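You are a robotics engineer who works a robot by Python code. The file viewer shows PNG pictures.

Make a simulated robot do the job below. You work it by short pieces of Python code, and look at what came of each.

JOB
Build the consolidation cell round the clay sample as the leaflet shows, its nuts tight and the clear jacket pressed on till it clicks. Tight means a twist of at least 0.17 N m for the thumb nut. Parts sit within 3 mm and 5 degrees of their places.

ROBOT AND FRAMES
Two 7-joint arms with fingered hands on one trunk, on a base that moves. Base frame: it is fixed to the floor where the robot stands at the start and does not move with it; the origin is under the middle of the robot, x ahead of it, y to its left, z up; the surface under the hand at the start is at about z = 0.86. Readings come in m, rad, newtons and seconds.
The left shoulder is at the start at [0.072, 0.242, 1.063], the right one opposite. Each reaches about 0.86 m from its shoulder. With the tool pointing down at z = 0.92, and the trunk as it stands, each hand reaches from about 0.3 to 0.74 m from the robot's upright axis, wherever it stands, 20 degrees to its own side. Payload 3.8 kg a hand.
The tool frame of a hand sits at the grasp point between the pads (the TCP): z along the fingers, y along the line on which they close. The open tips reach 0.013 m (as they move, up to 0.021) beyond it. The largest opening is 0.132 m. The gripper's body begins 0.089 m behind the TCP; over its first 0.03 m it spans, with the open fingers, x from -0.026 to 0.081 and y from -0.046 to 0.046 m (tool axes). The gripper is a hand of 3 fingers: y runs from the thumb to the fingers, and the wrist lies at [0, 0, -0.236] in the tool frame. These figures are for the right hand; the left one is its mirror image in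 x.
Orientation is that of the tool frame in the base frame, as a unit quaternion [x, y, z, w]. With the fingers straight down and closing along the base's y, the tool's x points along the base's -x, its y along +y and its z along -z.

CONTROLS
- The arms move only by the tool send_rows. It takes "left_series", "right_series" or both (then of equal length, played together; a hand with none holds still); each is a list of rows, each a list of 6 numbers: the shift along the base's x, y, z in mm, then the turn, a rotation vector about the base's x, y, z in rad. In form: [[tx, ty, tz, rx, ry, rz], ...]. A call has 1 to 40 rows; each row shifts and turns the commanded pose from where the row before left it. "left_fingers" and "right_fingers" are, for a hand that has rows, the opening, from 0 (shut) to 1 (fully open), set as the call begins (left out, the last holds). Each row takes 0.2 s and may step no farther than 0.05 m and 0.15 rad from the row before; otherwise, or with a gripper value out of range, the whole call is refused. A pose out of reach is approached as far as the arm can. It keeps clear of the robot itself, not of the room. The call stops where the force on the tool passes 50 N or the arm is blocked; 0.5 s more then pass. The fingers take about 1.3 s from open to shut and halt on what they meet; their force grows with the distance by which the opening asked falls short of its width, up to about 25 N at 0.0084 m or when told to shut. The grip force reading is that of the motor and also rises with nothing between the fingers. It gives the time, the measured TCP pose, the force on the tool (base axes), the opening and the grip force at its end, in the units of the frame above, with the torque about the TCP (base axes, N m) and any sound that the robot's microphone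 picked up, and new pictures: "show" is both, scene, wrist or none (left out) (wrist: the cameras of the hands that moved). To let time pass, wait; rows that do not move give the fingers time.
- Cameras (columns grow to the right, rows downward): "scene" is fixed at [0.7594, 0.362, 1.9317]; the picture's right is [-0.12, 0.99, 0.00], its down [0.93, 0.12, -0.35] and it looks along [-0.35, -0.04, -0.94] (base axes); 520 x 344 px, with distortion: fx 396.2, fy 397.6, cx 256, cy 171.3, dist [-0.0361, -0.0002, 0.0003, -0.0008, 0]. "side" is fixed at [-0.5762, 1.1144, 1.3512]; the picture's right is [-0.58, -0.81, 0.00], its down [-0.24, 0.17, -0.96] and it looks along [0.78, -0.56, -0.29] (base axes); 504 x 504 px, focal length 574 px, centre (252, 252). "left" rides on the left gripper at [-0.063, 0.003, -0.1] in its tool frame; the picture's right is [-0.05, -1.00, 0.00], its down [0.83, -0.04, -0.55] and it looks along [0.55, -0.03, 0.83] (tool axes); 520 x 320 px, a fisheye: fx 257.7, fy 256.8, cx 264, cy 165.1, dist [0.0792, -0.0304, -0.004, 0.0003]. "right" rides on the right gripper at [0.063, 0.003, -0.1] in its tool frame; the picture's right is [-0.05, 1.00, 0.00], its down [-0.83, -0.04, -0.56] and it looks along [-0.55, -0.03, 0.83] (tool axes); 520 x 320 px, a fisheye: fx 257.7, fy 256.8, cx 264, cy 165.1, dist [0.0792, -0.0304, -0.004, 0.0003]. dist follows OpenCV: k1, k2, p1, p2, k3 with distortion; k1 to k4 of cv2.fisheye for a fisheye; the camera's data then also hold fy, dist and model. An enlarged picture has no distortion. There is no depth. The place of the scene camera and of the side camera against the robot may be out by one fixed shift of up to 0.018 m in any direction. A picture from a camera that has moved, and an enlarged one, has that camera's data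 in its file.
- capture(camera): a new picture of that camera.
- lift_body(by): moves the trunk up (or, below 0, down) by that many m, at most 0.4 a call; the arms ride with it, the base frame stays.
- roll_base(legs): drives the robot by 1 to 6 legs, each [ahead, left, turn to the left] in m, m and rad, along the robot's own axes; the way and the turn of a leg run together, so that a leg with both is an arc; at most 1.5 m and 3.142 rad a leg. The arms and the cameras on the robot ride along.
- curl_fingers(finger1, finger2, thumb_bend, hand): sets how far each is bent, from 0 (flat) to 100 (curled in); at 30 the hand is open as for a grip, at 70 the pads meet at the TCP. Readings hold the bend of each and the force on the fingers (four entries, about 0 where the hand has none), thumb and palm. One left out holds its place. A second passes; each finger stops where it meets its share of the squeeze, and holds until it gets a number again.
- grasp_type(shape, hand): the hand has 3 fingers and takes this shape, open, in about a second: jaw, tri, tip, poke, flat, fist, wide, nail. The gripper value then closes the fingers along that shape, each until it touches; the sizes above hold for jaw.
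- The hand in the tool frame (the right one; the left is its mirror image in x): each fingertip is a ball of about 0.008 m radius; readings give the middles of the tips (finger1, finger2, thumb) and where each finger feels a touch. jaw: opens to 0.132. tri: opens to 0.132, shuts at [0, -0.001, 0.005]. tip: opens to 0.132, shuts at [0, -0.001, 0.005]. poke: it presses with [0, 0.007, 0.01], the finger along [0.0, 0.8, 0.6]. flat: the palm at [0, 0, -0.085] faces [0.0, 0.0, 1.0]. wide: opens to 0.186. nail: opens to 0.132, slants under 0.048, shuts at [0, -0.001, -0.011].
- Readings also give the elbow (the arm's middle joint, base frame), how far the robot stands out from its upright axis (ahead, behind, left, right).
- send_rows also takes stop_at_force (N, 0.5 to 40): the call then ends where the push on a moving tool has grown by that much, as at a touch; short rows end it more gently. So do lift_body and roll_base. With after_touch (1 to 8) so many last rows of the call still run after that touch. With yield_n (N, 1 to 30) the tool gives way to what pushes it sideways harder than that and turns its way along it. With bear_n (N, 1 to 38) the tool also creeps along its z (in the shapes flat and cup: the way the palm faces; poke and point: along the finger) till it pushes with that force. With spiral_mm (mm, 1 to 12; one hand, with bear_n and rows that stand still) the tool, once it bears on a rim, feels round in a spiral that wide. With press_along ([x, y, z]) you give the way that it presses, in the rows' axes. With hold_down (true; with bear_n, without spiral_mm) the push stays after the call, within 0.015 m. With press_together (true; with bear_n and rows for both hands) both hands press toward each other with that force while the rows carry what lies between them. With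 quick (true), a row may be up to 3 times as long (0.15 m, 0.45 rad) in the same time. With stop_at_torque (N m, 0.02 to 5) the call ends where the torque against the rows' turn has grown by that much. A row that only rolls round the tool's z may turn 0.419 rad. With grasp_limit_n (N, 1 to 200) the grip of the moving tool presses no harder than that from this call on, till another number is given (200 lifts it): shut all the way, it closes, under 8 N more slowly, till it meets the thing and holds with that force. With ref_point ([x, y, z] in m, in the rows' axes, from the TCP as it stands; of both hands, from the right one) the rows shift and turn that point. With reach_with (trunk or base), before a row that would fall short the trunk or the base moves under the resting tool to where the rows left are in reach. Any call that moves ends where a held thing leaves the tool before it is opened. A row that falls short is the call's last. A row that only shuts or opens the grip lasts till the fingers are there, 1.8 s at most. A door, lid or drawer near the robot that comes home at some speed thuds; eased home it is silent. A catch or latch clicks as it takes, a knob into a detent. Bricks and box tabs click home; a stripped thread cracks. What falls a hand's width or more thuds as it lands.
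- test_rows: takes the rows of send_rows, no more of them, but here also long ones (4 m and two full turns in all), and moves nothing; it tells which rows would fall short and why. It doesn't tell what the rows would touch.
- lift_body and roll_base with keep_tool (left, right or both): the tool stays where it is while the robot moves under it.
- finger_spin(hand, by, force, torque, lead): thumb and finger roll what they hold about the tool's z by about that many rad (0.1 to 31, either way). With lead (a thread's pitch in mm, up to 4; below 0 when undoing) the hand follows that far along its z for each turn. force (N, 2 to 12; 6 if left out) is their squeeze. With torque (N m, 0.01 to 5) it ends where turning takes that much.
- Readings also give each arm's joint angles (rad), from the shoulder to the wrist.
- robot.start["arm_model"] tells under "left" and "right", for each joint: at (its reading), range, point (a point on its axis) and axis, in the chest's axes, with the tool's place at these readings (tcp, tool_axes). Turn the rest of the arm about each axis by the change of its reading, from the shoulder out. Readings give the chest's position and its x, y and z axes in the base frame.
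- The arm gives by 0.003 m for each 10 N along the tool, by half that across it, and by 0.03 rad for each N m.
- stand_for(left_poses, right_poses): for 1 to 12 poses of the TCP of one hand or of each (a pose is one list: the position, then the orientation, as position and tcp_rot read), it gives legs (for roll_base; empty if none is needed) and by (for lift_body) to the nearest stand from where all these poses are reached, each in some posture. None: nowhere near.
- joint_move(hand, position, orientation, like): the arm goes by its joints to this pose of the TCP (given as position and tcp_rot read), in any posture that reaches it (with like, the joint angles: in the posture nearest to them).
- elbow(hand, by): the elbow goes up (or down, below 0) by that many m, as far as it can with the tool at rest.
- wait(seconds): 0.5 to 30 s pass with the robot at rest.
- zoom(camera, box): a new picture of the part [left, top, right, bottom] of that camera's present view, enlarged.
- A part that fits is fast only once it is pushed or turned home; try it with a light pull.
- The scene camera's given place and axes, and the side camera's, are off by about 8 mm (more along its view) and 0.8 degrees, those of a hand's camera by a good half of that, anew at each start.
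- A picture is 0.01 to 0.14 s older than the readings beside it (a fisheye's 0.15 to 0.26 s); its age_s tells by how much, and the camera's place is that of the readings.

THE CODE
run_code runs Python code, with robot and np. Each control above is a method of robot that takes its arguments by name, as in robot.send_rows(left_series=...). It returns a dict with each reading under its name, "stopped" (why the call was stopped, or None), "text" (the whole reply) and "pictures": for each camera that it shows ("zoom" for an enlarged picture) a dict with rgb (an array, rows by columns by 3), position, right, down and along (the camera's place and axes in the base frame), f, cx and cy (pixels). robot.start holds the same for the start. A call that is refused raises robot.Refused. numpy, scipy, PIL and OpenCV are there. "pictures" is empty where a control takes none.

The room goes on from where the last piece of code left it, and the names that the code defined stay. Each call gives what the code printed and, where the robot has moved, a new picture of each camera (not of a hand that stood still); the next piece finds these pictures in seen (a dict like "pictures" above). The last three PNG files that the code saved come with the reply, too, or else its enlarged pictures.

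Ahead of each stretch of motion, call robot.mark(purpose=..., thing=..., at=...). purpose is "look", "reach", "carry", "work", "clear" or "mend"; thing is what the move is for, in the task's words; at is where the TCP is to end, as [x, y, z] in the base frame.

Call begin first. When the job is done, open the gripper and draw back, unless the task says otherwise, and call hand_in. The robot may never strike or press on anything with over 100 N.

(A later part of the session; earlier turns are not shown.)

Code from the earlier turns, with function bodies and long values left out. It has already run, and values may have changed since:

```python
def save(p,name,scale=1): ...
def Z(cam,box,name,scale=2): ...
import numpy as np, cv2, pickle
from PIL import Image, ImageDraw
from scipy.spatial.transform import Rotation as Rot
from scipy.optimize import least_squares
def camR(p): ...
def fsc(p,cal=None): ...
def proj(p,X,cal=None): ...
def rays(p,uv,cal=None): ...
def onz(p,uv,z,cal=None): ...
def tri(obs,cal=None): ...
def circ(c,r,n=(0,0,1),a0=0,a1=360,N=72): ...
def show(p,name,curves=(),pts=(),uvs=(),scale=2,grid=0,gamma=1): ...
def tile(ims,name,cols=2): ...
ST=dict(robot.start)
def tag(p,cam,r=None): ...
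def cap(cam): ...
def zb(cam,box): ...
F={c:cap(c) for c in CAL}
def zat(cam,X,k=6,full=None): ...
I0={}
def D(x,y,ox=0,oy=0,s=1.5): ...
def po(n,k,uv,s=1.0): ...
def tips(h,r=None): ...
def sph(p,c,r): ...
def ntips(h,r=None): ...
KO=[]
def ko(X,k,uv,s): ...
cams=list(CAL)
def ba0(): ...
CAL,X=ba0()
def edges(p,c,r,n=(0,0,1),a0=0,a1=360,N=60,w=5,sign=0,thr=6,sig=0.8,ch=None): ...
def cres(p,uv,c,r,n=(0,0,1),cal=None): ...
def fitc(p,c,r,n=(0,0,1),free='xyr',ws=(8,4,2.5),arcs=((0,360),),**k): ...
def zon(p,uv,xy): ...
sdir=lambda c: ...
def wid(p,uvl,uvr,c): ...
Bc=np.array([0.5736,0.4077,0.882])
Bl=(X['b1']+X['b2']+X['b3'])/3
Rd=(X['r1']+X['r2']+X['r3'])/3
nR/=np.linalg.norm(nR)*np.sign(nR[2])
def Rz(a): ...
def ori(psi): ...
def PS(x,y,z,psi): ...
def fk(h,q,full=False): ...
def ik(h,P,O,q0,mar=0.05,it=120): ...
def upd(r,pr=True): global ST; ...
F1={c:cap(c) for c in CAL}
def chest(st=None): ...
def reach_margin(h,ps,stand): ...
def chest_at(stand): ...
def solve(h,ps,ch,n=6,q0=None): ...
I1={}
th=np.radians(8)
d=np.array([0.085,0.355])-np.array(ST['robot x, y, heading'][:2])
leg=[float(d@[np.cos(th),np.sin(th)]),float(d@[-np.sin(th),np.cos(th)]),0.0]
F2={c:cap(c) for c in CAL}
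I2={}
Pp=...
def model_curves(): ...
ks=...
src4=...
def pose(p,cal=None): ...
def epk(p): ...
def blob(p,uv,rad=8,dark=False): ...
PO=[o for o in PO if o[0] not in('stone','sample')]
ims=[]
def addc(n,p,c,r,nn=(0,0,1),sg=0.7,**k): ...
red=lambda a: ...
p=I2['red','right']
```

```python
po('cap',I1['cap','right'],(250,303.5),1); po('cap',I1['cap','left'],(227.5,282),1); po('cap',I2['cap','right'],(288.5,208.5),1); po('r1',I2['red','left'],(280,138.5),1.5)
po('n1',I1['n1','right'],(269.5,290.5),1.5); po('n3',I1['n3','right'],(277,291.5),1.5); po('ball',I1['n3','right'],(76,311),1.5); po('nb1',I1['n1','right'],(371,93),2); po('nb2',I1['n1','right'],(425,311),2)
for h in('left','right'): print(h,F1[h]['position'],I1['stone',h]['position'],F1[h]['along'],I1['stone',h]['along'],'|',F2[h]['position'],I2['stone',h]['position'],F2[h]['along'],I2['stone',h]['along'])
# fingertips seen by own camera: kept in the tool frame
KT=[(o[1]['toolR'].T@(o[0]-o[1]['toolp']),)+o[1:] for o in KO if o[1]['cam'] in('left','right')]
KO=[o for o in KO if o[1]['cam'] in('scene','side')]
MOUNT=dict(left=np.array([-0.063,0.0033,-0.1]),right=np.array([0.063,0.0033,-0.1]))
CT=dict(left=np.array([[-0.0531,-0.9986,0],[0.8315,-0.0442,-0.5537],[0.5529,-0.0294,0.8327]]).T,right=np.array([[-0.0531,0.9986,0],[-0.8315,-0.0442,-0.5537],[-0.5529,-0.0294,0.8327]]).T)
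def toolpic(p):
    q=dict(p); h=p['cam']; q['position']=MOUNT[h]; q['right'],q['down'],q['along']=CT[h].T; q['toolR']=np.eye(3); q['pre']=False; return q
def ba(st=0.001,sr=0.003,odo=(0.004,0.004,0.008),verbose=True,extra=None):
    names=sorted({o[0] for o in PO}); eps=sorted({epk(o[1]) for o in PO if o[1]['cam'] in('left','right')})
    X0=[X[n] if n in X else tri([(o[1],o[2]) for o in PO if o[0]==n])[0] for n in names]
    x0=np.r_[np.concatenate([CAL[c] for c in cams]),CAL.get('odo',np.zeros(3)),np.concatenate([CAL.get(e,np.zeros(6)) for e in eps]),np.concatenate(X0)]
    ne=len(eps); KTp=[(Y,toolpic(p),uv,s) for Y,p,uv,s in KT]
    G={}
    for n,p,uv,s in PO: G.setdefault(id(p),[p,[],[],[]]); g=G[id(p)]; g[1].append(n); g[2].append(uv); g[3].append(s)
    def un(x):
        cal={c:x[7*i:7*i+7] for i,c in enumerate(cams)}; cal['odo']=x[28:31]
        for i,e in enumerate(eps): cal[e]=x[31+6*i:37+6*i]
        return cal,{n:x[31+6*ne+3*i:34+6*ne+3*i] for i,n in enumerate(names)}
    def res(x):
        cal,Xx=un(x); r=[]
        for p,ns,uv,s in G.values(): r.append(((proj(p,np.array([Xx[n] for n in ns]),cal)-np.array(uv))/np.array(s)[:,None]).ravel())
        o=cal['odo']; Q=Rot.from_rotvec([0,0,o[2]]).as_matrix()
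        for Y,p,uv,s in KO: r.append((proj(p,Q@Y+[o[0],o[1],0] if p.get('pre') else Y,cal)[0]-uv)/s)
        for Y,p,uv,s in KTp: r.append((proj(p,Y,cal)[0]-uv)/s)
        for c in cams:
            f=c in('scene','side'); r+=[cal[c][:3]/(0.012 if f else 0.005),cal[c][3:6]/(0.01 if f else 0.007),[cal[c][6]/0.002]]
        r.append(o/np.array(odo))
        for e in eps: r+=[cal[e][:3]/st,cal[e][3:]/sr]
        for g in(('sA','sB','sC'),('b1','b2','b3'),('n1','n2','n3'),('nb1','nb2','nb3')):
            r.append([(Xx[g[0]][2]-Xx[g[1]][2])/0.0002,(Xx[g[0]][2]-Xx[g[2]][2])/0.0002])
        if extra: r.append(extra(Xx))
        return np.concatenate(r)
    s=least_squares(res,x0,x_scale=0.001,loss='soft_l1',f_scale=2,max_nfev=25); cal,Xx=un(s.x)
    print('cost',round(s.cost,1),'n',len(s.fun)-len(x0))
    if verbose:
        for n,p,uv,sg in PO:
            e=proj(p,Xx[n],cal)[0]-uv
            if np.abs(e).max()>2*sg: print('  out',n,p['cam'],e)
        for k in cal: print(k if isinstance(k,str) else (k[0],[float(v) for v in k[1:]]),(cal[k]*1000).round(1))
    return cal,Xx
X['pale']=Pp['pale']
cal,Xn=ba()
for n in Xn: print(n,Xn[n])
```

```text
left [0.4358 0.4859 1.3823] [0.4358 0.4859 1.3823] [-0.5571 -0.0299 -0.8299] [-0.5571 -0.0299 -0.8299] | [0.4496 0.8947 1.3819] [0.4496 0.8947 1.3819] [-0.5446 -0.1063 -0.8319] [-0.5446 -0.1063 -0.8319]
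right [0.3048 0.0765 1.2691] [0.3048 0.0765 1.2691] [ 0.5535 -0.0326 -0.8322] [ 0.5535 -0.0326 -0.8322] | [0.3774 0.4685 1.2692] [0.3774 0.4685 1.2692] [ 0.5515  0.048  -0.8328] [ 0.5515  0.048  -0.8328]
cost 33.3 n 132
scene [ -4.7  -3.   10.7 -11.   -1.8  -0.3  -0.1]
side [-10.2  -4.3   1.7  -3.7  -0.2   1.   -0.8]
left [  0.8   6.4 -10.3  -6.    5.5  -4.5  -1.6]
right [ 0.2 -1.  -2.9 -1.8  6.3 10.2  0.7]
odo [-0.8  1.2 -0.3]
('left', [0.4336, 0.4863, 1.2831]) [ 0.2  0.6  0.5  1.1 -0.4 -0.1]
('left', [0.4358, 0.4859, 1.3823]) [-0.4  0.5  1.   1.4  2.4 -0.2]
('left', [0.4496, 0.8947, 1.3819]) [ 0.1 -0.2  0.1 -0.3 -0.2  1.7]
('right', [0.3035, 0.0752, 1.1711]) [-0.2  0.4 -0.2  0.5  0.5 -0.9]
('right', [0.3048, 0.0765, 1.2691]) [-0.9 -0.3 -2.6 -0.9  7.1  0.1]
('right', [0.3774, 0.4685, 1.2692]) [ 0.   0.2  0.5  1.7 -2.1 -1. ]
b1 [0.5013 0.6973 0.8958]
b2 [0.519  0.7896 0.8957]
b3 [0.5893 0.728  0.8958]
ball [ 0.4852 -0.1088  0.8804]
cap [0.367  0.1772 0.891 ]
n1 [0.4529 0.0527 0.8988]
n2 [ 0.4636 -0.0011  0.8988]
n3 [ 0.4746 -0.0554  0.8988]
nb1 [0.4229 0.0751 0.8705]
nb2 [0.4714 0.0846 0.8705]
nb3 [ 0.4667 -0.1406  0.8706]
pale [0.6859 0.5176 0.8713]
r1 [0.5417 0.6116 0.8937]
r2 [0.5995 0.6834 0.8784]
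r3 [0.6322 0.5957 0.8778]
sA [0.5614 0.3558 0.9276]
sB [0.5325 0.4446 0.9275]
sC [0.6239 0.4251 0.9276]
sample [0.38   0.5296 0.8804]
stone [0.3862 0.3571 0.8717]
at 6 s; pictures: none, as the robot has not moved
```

```python
CAL=cal; X=Xn
src5=r'''
def est(h,pic=None):
    """tool pose from the readings (mean of TCP reading, joint model and camera place)"""
    c,Rc=chest(); P,O=fk(h,ST[h+'_joint angles']); Pf=c+Rc@P
    R=Rot.from_quat(ST[h+'_tcp_rot']); p=pic if pic is not None else cap(h)
    Rcam=Rot.from_matrix(camR(p)@CT[h].T); Pc=np.array(p['position'])-Rcam.apply(MOUNT[h])
    return (np.array(ST[h+'_position'])+Pf+Pc)/3, Rot.concatenate([R,Rcam]).mean(), (np.array(ST[h+'_position']),Pf,Pc)
def path(P0,R0_,wps,v=0.17,w=0.6,rad=0.03,n=None,ease=True):
    """rows along waypoints [(P,R or None)], corners rounded, eased ends"""
    Ps=[np.array(P0,float)]; Rs=[R0_]
    for P,R in wps: Ps.append(np.array(P,float)); Rs.append(R if R is not None else Rs[-1])
    dense=[]; s=[]; acc=0
    for i in range(len(Ps)-1):
        rv=(Rs[i+1]*Rs[i].inv()).as_rotvec(); T=max(np.linalg.norm(Ps[i+1]-Ps[i])/v,np.linalg.norm(rv)/w,1e-4)
        for u in np.linspace(0,1,60,endpoint=False):
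            dense.append(np.r_[Ps[i]+u*(Ps[i+1]-Ps[i]),i+u]); s.append(acc+u*T)
        acc+=T
    dense.append(np.r_[Ps[-1],len(Ps)-1]); s.append(acc); dense=np.array(dense); s=np.array(s)
    def at(t):
        hw=min(rad/v,t,acc-t); tt=np.linspace(t-hw,t+hw,21)
        return np.array([np.interp(tt,s,dense[:,k]).mean() for k in range(4)])
    N=n or max(1,int(np.ceil(acc/0.2))+(2 if ease and acc>0.15 else 0))
    while True:
        wt=np.ones(N)
        if ease and N>=4: wt[0]=0.5; wt[-1]=0.35; wt[-2]=0.75
        ts=np.cumsum(wt)/wt.sum()*acc; rows=[]; Pp,Rp=Ps[0],Rs[0]
        for t in ts:
            q=at(min(t,acc)); i=min(int(q[3]),len(Ps)-2); R=Rot.from_rotvec((q[3]-i)*(Rs[i+1]*Rs[i].inv()).as_rotvec())*Rs[i]
            rows.append([float(x) for x in np.r_[(q[:3]-Pp)*1000,(R*Rp.inv()).as_rotvec()]]); Pp,Rp=q[:3],R
        A=np.array(rows)
        if np.linalg.norm(A[:,:3],axis=1).max()<49 and np.linalg.norm(A[:,3:],axis=1).max()<0.147: return rows
        N+=1
def adv(h,rows):
    P,R=CMD[h]
    for r in rows: P=P+np.array(r[:3])/1000; R=Rot.from_rotvec(r[3:])*R
    return P,R
def brief(h):
    P,R,al=est(h); e=(R*CMD[h][1].inv()).as_rotvec()
    print(h,'t',ST['time_s'],'est',P,'-cmd(mm)',[((a-CMD[h][0])*1000).round(1).tolist() for a in al],'rot err',(e*1000).round(1))
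    print('   F',ST[h+'_ft_force'],'T',ST[h+'_torque'],'w',ST[h+'_gripper_width'],'grip',ST[h+'_grip_force'],'ff',ST[h+'_finger forces'],'tips',ST[h+'_fingertips'],'q',ST[h+'_joint angles'],'elbow',ST[h+'_elbow'])
KNOWN=set(robot.start.keys())
def extra(r):
    ex={k:v for k,v in r.items() if k not in KNOWN}
    if r.get('stopped'): print('STOPPED:',r['stopped'])
    ls=[l for l in r['text'].split('\n') if l.split(':')[0] not in KNOWN]
    if ls: print('  text:',' | '.join(ls))
def send(rows,fing=None,resync=False,**k):
    a={}
    n=max(len(v) for v in rows.values())
    for h,v in rows.items(): a[h+'_series']=v+[[0.0]*6]*(n-len(v))
    for h,v in (fing or {}).items(): a[h+'_fingers']=float(v)
    r=upd(robot.send_rows(**a,**k),False); extra(r)
    for h,v in rows.items():
        CMD[h]=adv(h,v); brief(h)
        if r.get('stopped') or resync or 'bear_n' in k: CMD[h]=(est(h)[0],CMD[h][1])
    return r
def test(rows):
    n=max(len(v) for v in rows.values())
    t=robot.test_rows(**{h+'_series':v+[[0.0]*6]*(n-len(v)) for h,v in rows.items()}); print('test:',t['text']); return t
def mark(p,thing,at): robot.mark(purpose=p,thing=thing,at=[float(x) for x in at])
'''
open('lib.py','a').write(src5); exec(src5)
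CMD={h:est(h)[:2] for h in('left','right')}
print(CMD['right'][0],CMD['right'][1].as_quat())
S=X['stone']
rows=path(*CMD['right'],[([S[0]+0.005,S[1]+0.01,0.99],ori(10)),([S[0],S[1],0.915],None)])
t=test(dict(right=rows)); print(len(rows))
```

```text
[0.4402 0.4738 1.1693] [-0.0709  0.9975 -0.0008 -0.0005]
test: every row is in reach
right fingertips at the last pose, as now bent (base frame): [[0.361, 0.428, 0.91], [0.385, 0.432, 0.91], [0.399, 0.283, 0.911]]
11
at 6 s; pictures: scene, side
```

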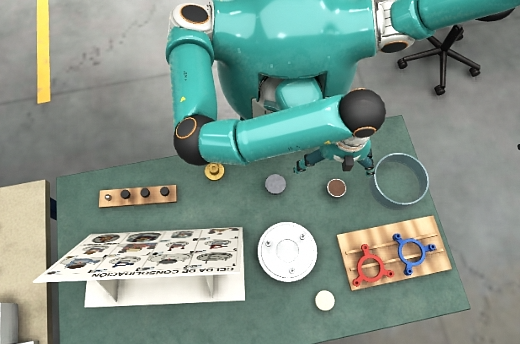

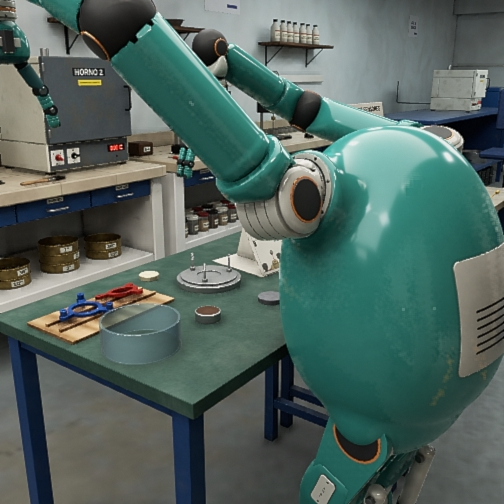

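```python
mark('reach','grey porous stone',[S[0],S[1],0.915])
r=send(dict(right=rows),dict(right=0.56))
def look(h,Xq,k=2.2,curves=(),pts=(),ks=6,name='a.png',gamma=1,showtips=True):
    out={}; ims=[]
    T=tips(h) if showtips else []
    for cam in(h,'scene','side'):
        p=zat(cam,Xq,k if cam==h else ks); out[cam]=p
        ims.append(show(p,None,grid=50,scale=1.25,curves=list(curves)+[sph(p,c,0.008) for c in T],pts=pts,gamma=gamma))
    tile(ims,name,3); return out
L=look('right',S+[0,0,0.015],k=1.6,curves=[circ(S,0.0297)])
```

```text
text: right joints allow a turn about the tool's z of: [2.793, -3.142]
right t 9.0 est [0.3864 0.3567 0.9168] -cmd(mm) [[0.9, -0.6, 1.6], [-0.1, -0.7, 1.1], [-0.0, 0.0, 2.7]] rot err [-1.4 -1.2 -1.9]
   F [0.3, -0.6, -0.7] T [-0.03, -0.02, -0.01] w 0.0744 grip 0.2 ff [0.0, 0.1, 0.0, 0.1, 0.0, 0.0] tips [[0.0117, 0.0454, 0.0063], [-0.0115, 0.0444, 0.0059], [0.0004, -0.046, 0.0046]] q [1.559, 0.7, -1.34, 2.206, 1.473, -1.508, 0.225] elbow [0.4766, 0.073, 1.1741]
at 9 s; pictures: scene, right, side, a.png
```

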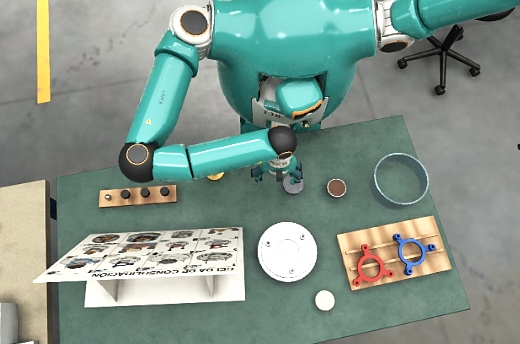

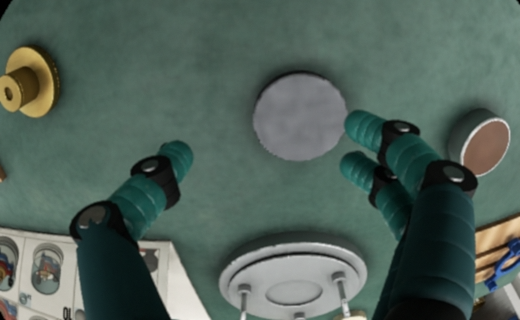

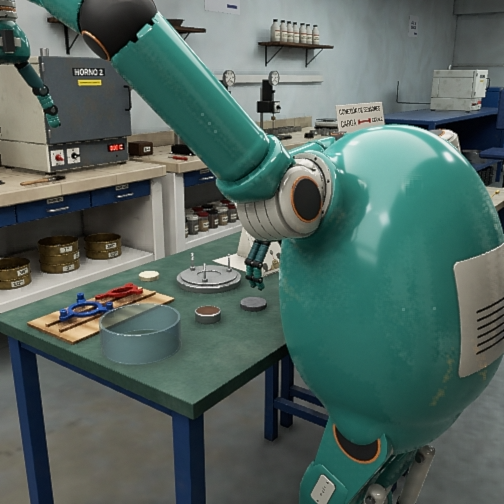

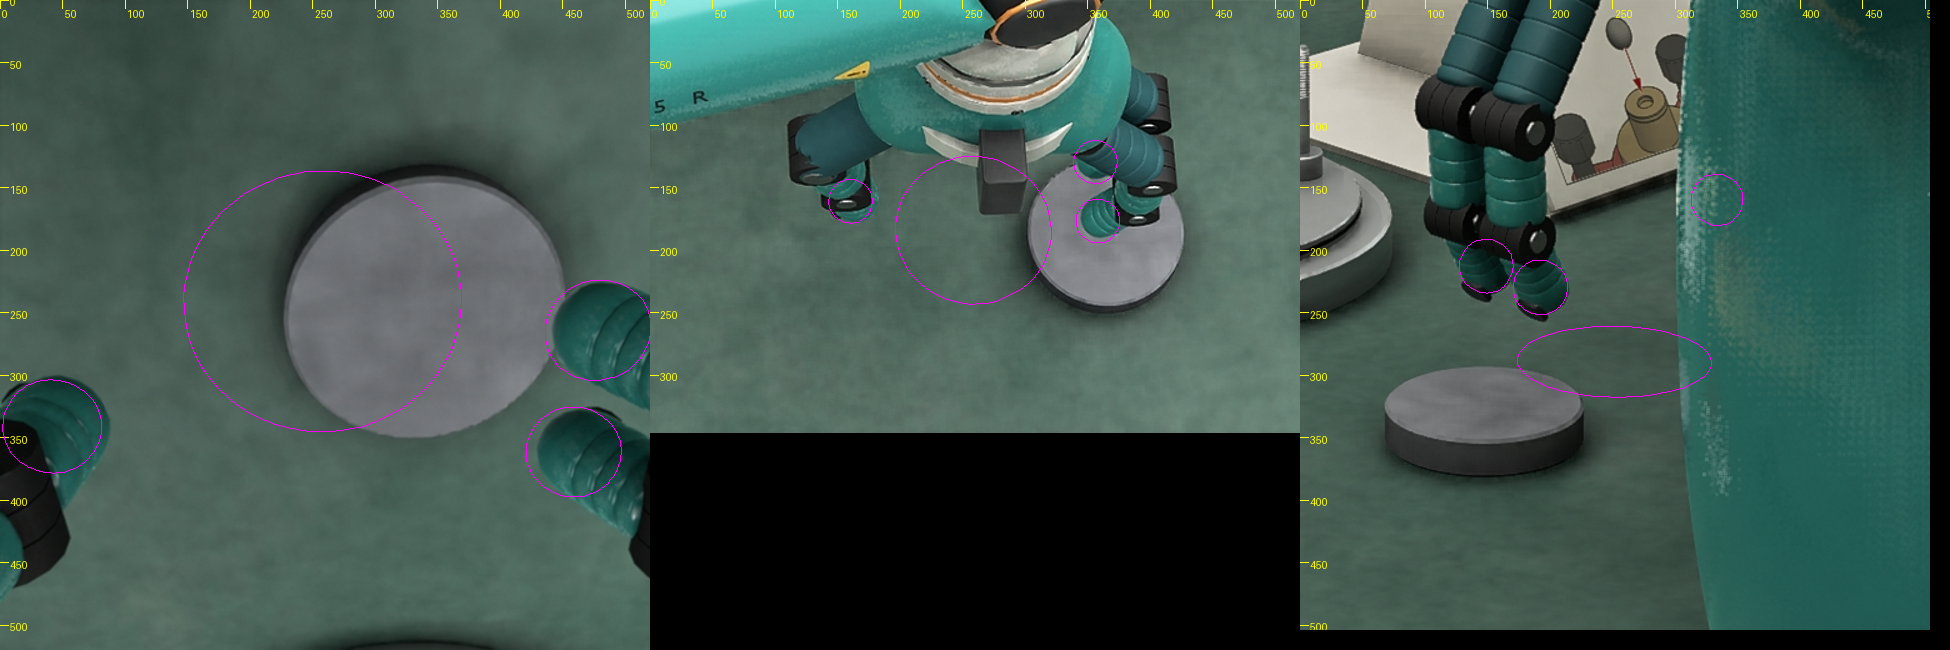

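```python
for c in seen: print(c,seen[c].get('age_s'))
F3={c:cap(c) for c in CAL if c in cams}
L=look('right',S+[0,0.045,0.0],k=1.6,curves=[circ(S,0.0297)])
for cam in('scene','side','right'): print(cam,L[cam].get('age_s'))
a=F3['scene']['rgb'].astype(float); b=F['scene']['rgb'].astype(float)
Image.fromarray(np.clip(np.abs(a-b)*2,0,255).astype(np.uint8)).resize((1040,688)).save('b.png')
```

```text
scene 0.096
right 0.184
left 0.225
side 0.081
scene 0.096
side 0.081
right 0.184
at 9 s; pictures: a.png, b.png
```

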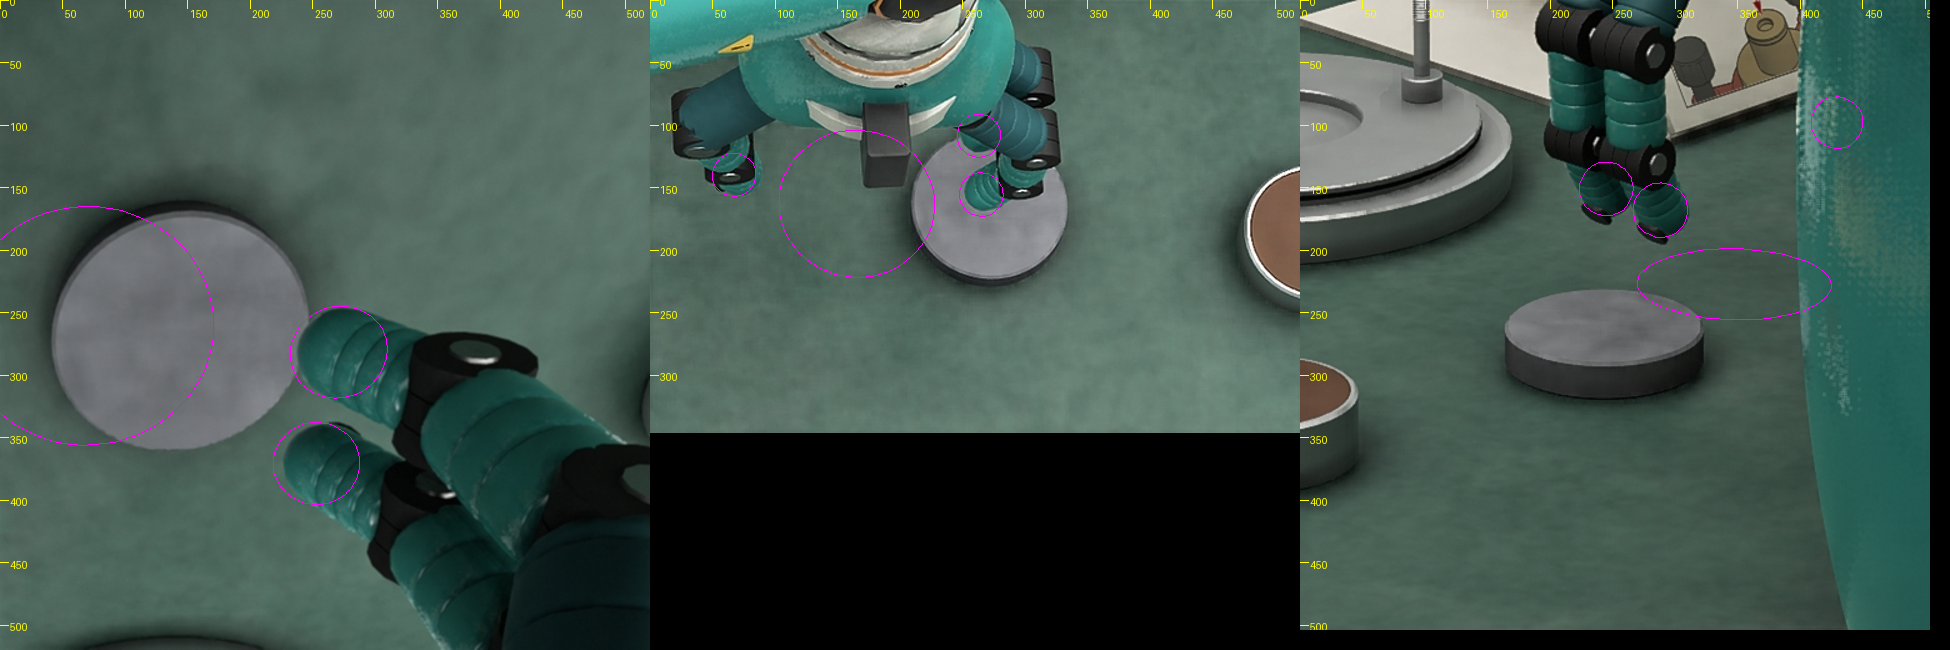

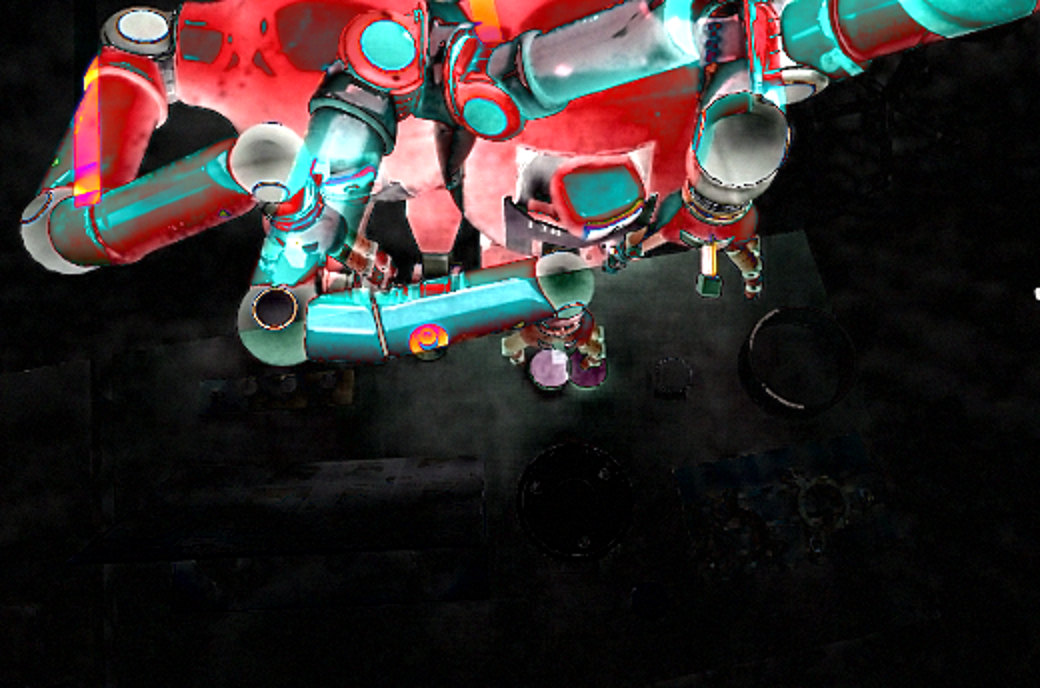

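```python
r=upd(robot.wait(seconds=0.5),False); extra(r); brief('right')
L=look('right',S+[0,0.05,0.0],k=1.6,curves=[circ(S,0.0297)])
g=onz(L['scene'],(268,163),0.8717)[0]; print(g)
c1,r1,uv,e=fitc(L['scene'],g,0.0297,ws=(8,4,2.5),sign=-1,ch=lambda a:a[...,2],free='xy'); print(c1,len(uv),e)
c2,r2,uv2,e=fitc(L['side'],c1,0.0297,ws=(5,3,2.5),sign=-1,ch=lambda a:a[...,2],free='xy'); print(c2,len(uv2),e)
c3,r3,uv3,e=fitc(L['right'],c1,0.0297,ws=(10,5,2.5),sign=-1,ch=lambda a:a[...,2],free='xy'); print(c3,len(uv3),e)
```

```text
text: left_mean force: [-0.18, -0.12, -0.12] | right_mean force: [-0.1, -0.27, 0.12]
right t 9.5 est [0.3866 0.3567 0.9166] -cmd(mm) [[0.8, -0.6, 1.3], [0.4, -0.5, 1.0], [-0.0, -0.0, 2.4]] rot err [-1.3 -1.3 -1.8]
   F [0.4, 0.5, -0.2] T [0.01, 0.0, 0.01] w 0.0744 grip 0.0 ff [0.0, 0.0, 0.0, 0.0, 0.0, 0.0] tips [[0.0117, 0.0454, 0.0063], [-0.0115, 0.0444, 0.0059], [0.0004, -0.046, 0.0046]] q [1.559, 0.7, -1.34, 2.206, 1.471, -1.508, 0.225] elbow [0.4766, 0.073, 1.1741]
[0.3807 0.4107 0.8717]
[0.3797 0.4169 0.8717] 58 0.43254695987999214
[0.3794 0.4171 0.8717] 62 0.7079068683636116
[0.3803 0.4169 0.8717] 54 0.622694825522449
at 9 s; pictures: scene, side, a.png
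```

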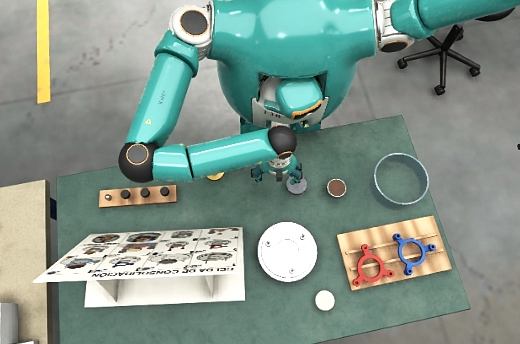

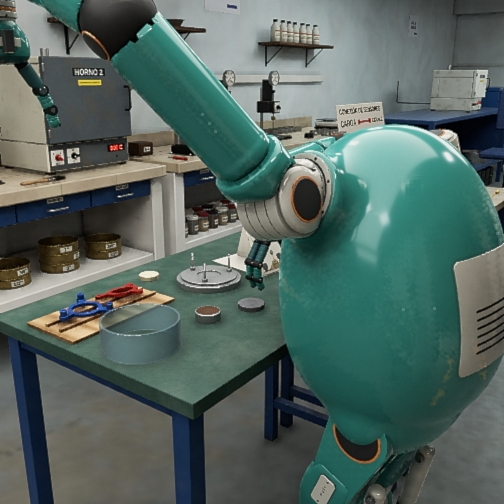

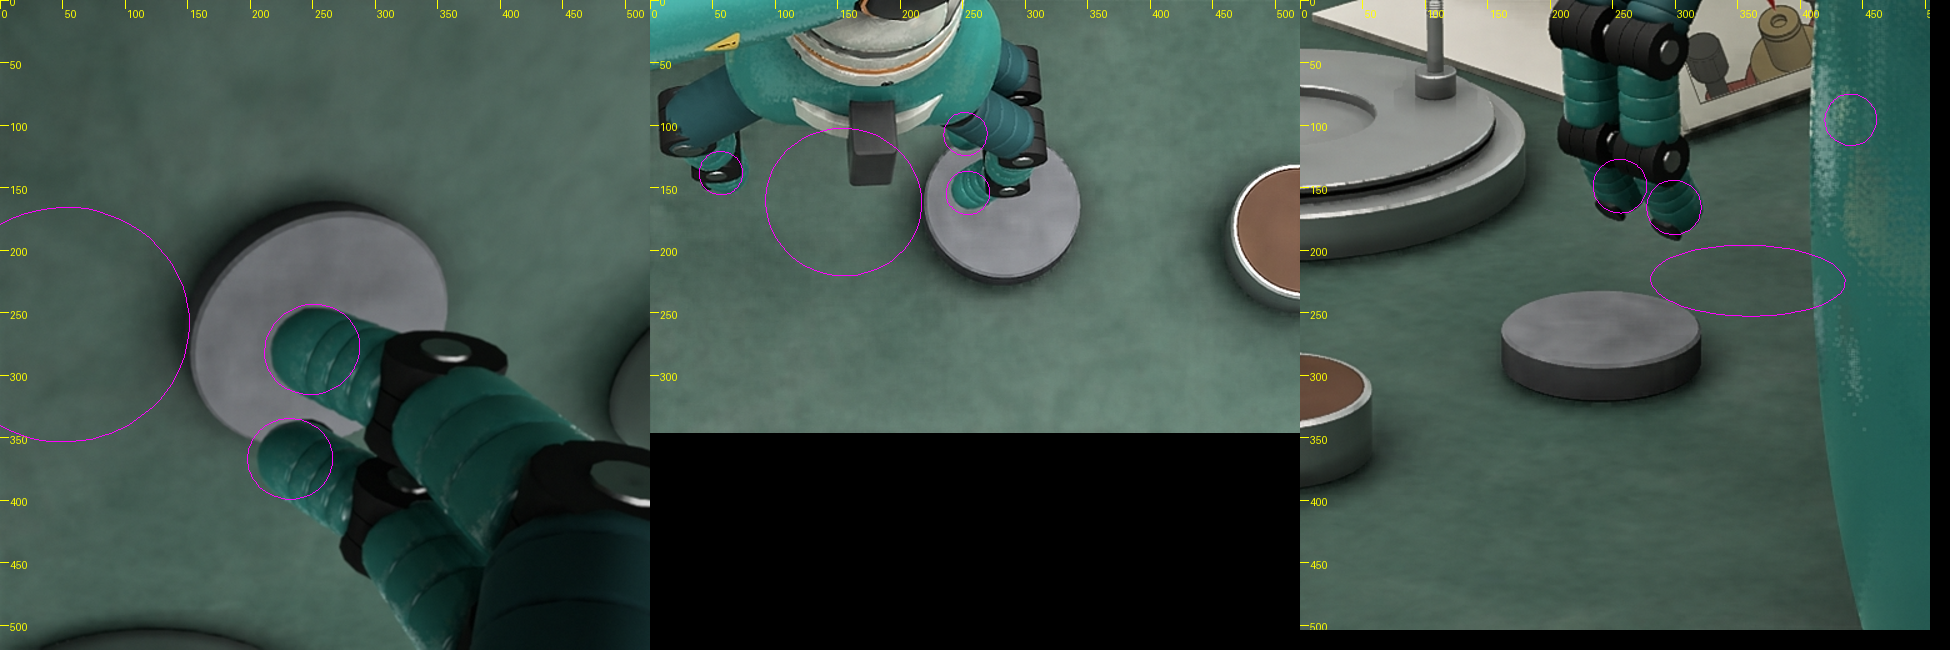

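```python
CMD['right']=(est('right')[0],CMD['right'][1])
S=np.array([0.3798,0.4170,0.8717]); TZ=0.8606
G=np.r_[S[:2]-0.0005*ori(10).apply([0,1,0])[:2],0.8760]
mark('mend','grey porous stone',G)
rows=path(*CMD['right'],[([G[0],G[1],0.903],None),(G,None)],v=0.09,rad=0.012)
r=send(dict(right=rows))
L=look('right',S,k=1.6,curves=[circ(S,0.0297)],ks=8)
```

```text
text: right_touch: [[0.011, 0.0464, 0.0155], [-0.0119, 0.046, 0.0147], -] | right joints allow a turn about the tool's z of: [2.967, -3.142]
right t 11.2 est [0.38   0.4184 0.8744] -cmd(mm) [[-1.1, 1.4, -1.5], [-0.3, 1.4, -1.9], [1.6, 3.0, -1.4]] rot err [ 1.  -0.6 -1.4]
   F [0.3, -0.8, 1.3] T [0.12, 0.0, -0.02] w 0.0743 grip 0.1 ff [1.0, 0.7, 0.0, 0.1, 0.1, 0.0] tips [[0.013, 0.045, 0.0047], [-0.012, 0.045, 0.0054], [0.0004, -0.046, 0.0046]] q [1.557, 0.485, -1.421, 2.016, 1.391, -1.463, 0.253] elbow [0.4777, 0.1344, 1.1516]
at 11 s; pictures: scene, right, side, a.png
```

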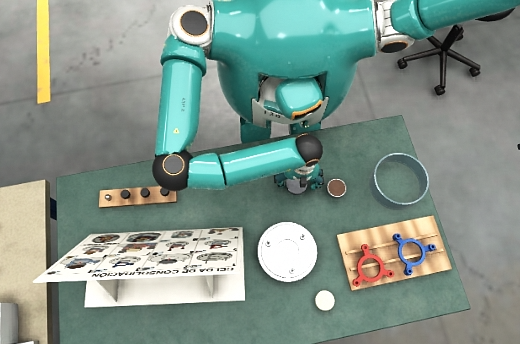

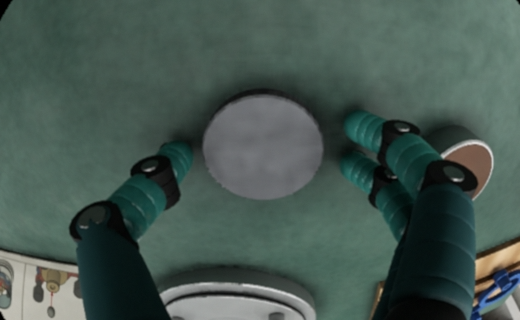

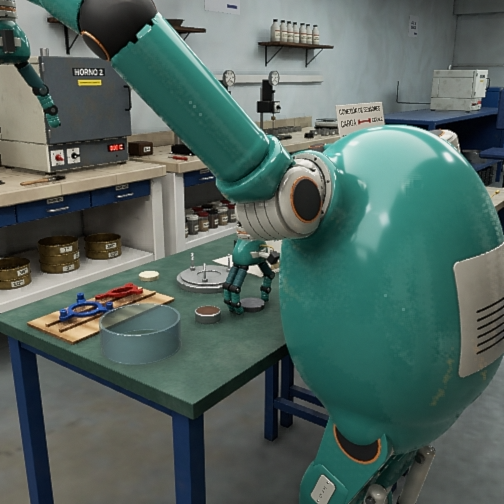

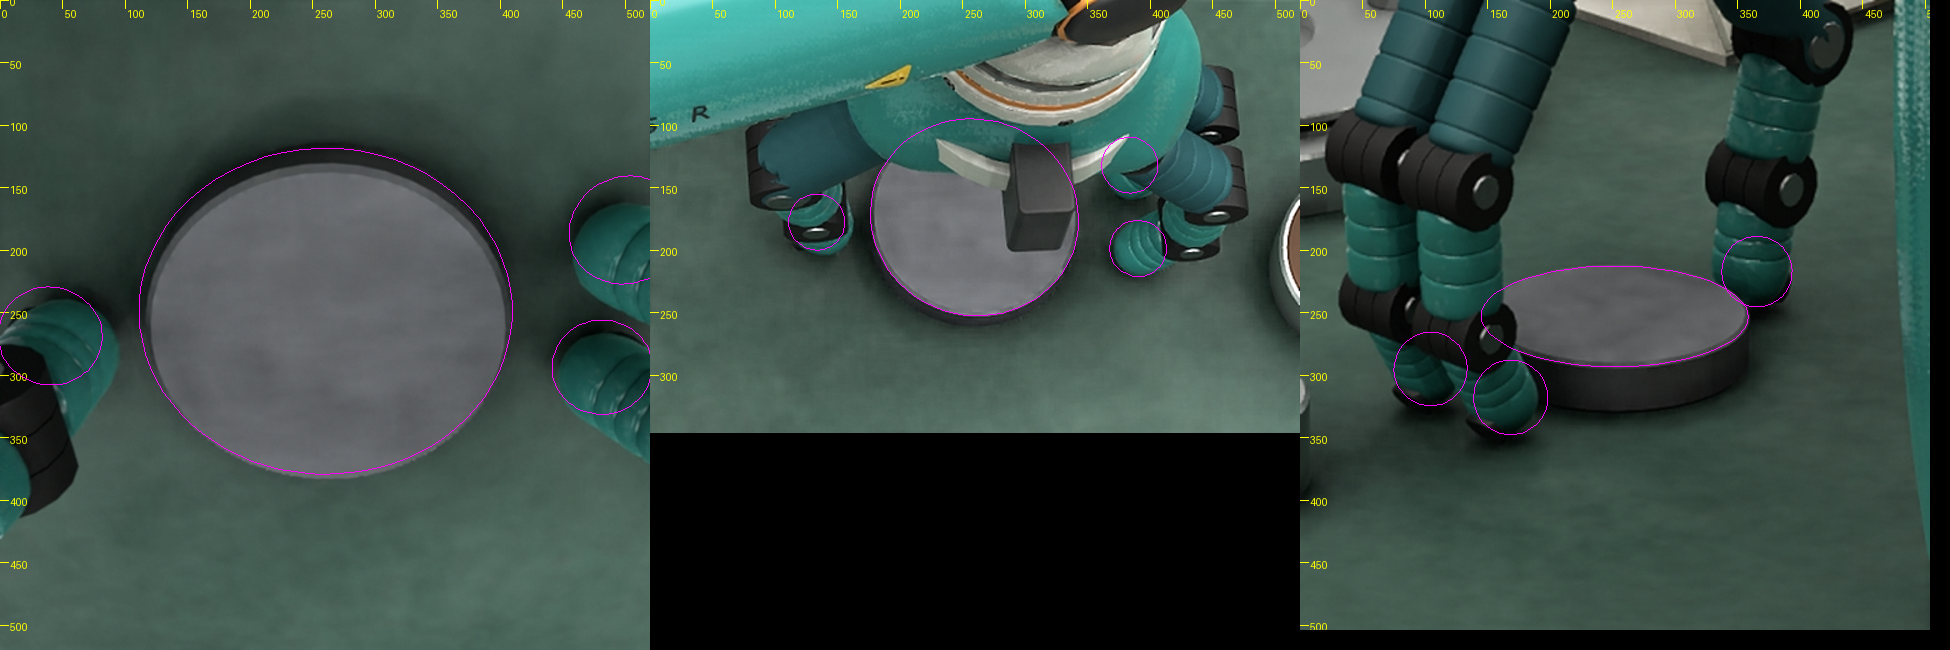

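```python
Z6=[0.0]*6
mark('reach','grey porous stone',CMD['right'][0])
r=send(dict(right=[[0,-0.5,0.8,0,0,0],Z6,Z6]),dict(right=0.0),grasp_limit_n=12)
L=look('right',S,k=1.6,curves=[circ(S,0.0297)],ks=8)
```

```text
text: left_mean force: [-0.16, 0.07, 0.34] | right_mean force: [0.22, 0.21, 0.23] | right_touch: [[0.0083, 0.0295, 0.0055], [-0.0092, 0.0287, 0.0048], [-0.0001, -0.0279, 0.0039]] | right joints allow a turn about the tool's z of: [2.967, -3.142]
right t 12.9 est [0.3797 0.4172 0.8744] -cmd(mm) [[0.5, 1.7, -2.4], [-0.4, 1.0, -2.6], [-0.7, 0.8, -2.1]] rot err [-2.  -0.9 -1.8]
   F [-0.3, 0.3, 0.7] T [0.0, 0.02, -0.02] w 0.0518 grip 12.7 ff [5.8, 5.6, 0.0, 0.0, 11.2, 0.1] tips [[0.0118, 0.0345, 0.0056], [-0.0124, 0.0345, 0.005], [0.0008, -0.0344, 0.0035]] q [1.557, 0.487, -1.421, 2.019, 1.391, -1.464, 0.253] elbow [0.4731, 0.1371, 1.147]
at 13 s; pictures: scene, right, side, a.png
```

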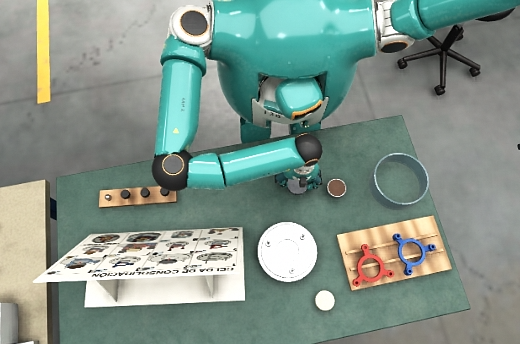

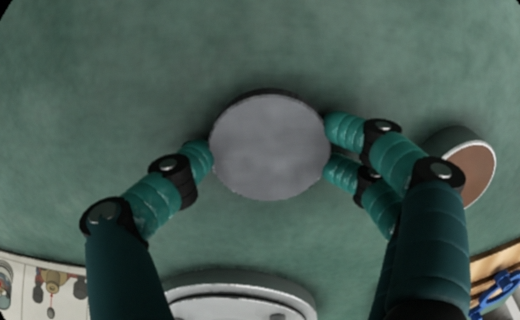

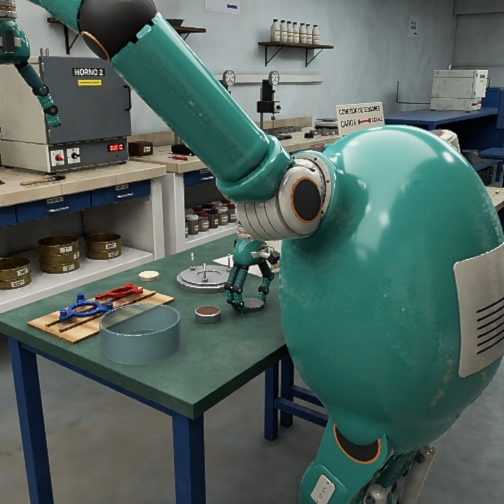

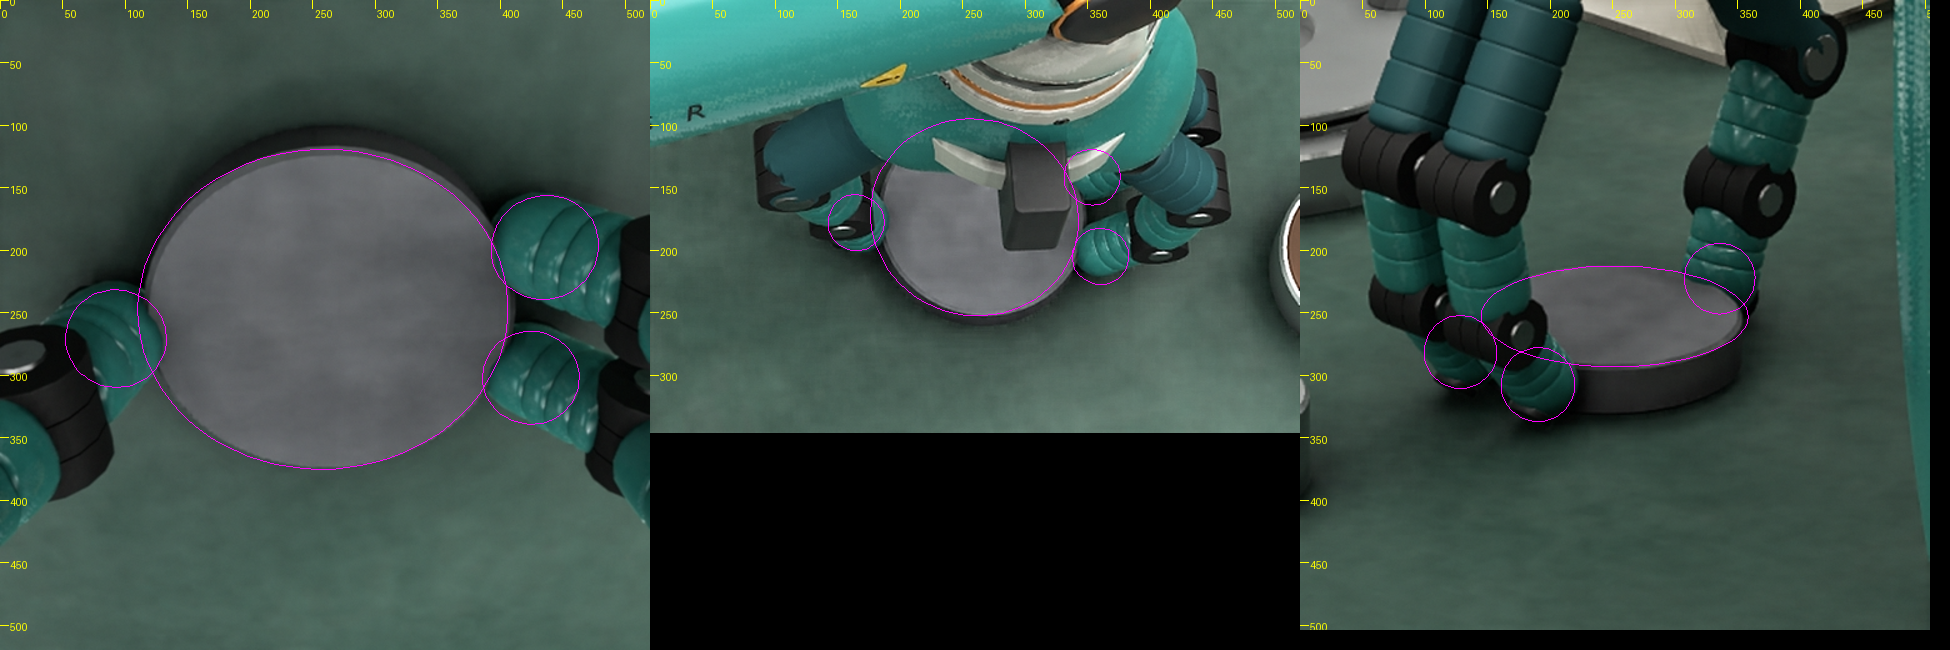

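```python
Bc=np.r_[((X['sA']+X['sB']+X['sC'])/3)[:2],0.8826]; print(Bc)
CMD['right']=(est('right')[0],CMD['right'][1])
P=CMD['right'][0]; G=np.r_[Bc[:2]-0.0005*ori(10).apply([0,1,0])[:2],0.8826+0.0138+0.006]
mark('carry','grey porous stone',G)
rows=path(*CMD['right'],[([P[0]+0.01,P[1],0.975],None),([G[0],G[1],0.975],None),(G,None)],v=0.13,rad=0.025)+[Z6,Z6]
r=send(dict(right=rows))
L=look('right',Bc+[0,0,0.01],k=1.3,curves=[circ(Bc,0.031),circ(Bc+[0,0,0.017],0.0297)],ks=6,pts=[X[n] for n in('sA','sB','sC')])
```

```text
[0.5726 0.4085 0.8826]
  text: left_mean force: [-0.24, 0.11, 0.12] | right_mean force: [0.22, -0.21, -0.43] | right_touch: [[0.009, 0.0284, 0.0048], [-0.0092, 0.0291, 0.005], [0.0, -0.0278, 0.0035]] | right joints allow a turn about the tool's z of: [3.316, -2.443]
right t 16.6 est [0.5748 0.4074 0.9038] -cmd(mm) [[2.4, -0.9, 0.5], [1.4, -0.9, 1.2], [2.7, 0.1, 2.6]] rot err [-1.6 -0.7 -1. ]
   F [0.7, -0.2, 0.0] T [0.01, 0.01, -0.01] w 0.0518 grip 12.2 ff [5.6, 5.4, 0.0, 0.0, 10.9, 0.1] tips [[0.0118, 0.0345, 0.0056], [-0.0124, 0.0345, 0.005], [0.0008, -0.0344, 0.0035]] q [1.583, 0.534, -1.309, 1.415, 1.503, -1.499, -0.4] elbow [0.4774, 0.1247, 1.1661]
at 17 s; pictures: scene, right, side, a.png
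```

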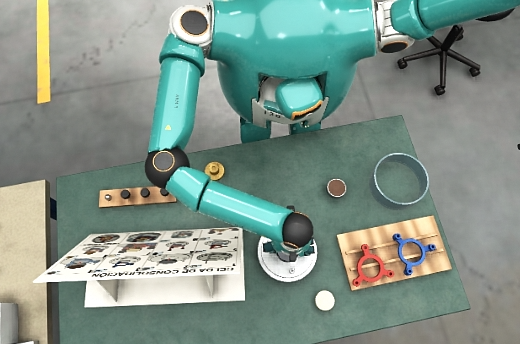

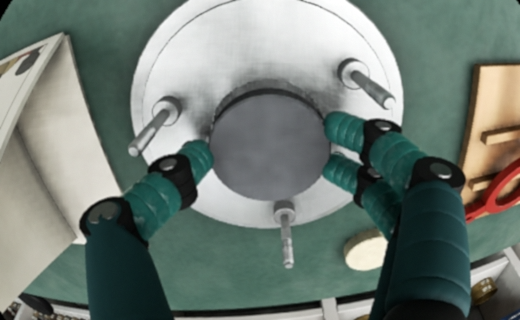

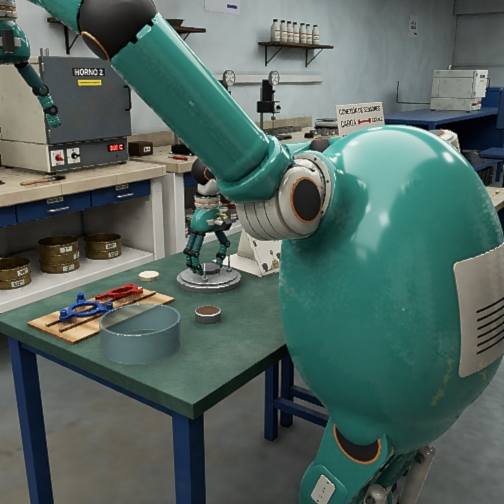

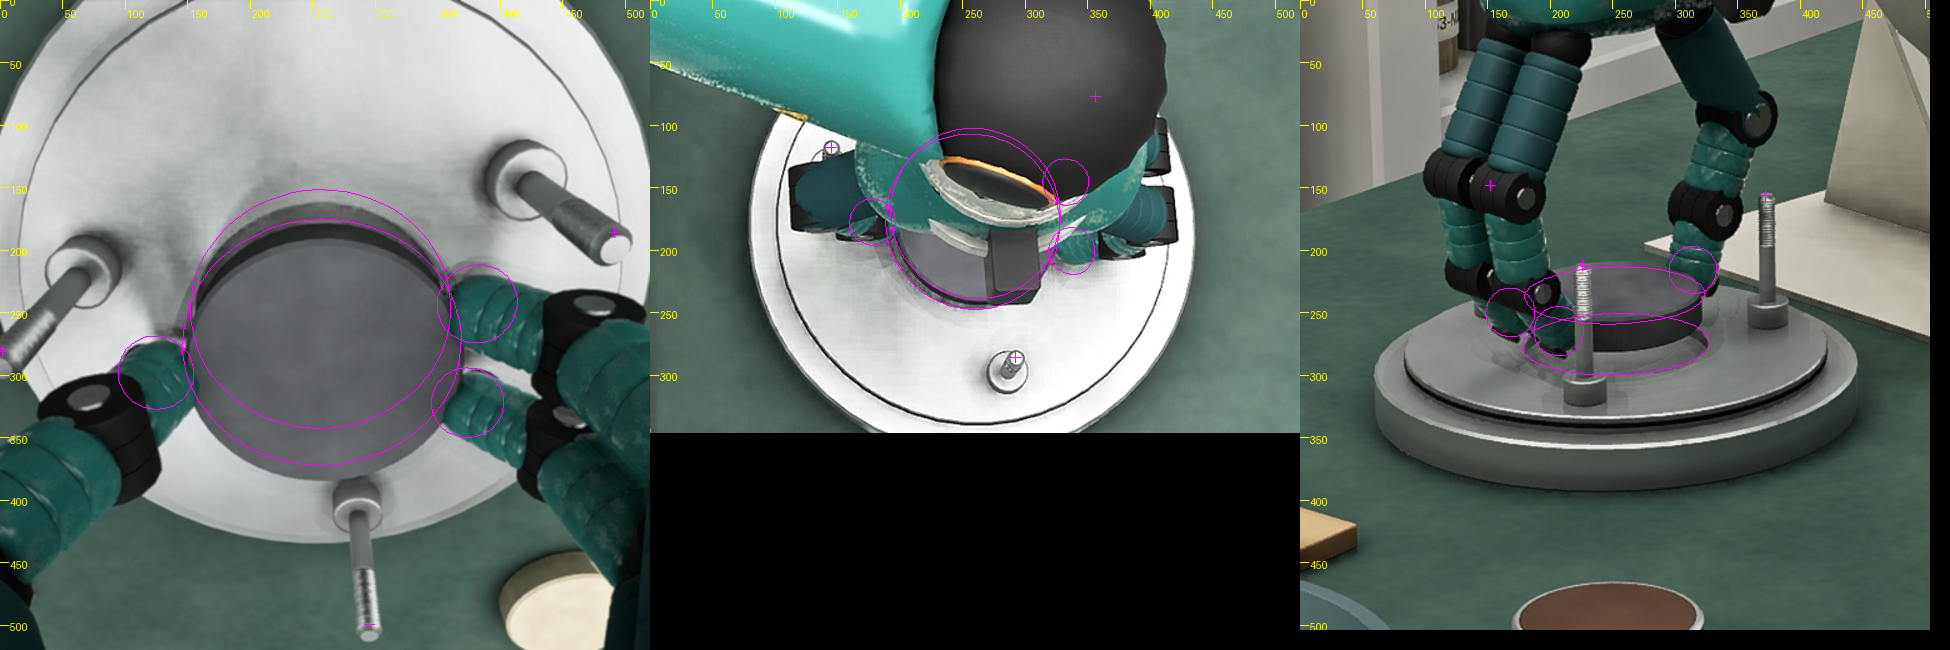

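```python
H=L['right']
Hs={n:zat('right',np.r_[X[n][:2],0.908],4) for n in('sA','sB','sC')}
ps=zat('side',Bc+[0,0,0.012],12); pc=zat('scene',Bc+[0.015,0,0.012],10)
tile([show(Hs[n],None,grid=50,scale=1.25) for n in Hs],'a.png',3)
tile([show(ps,None,grid=50,scale=1.8,gamma=0.7),show(pc,None,grid=50,scale=1.8)],'b.png',2)
```

```text
at 17 s; pictures: a.png, b.png
```

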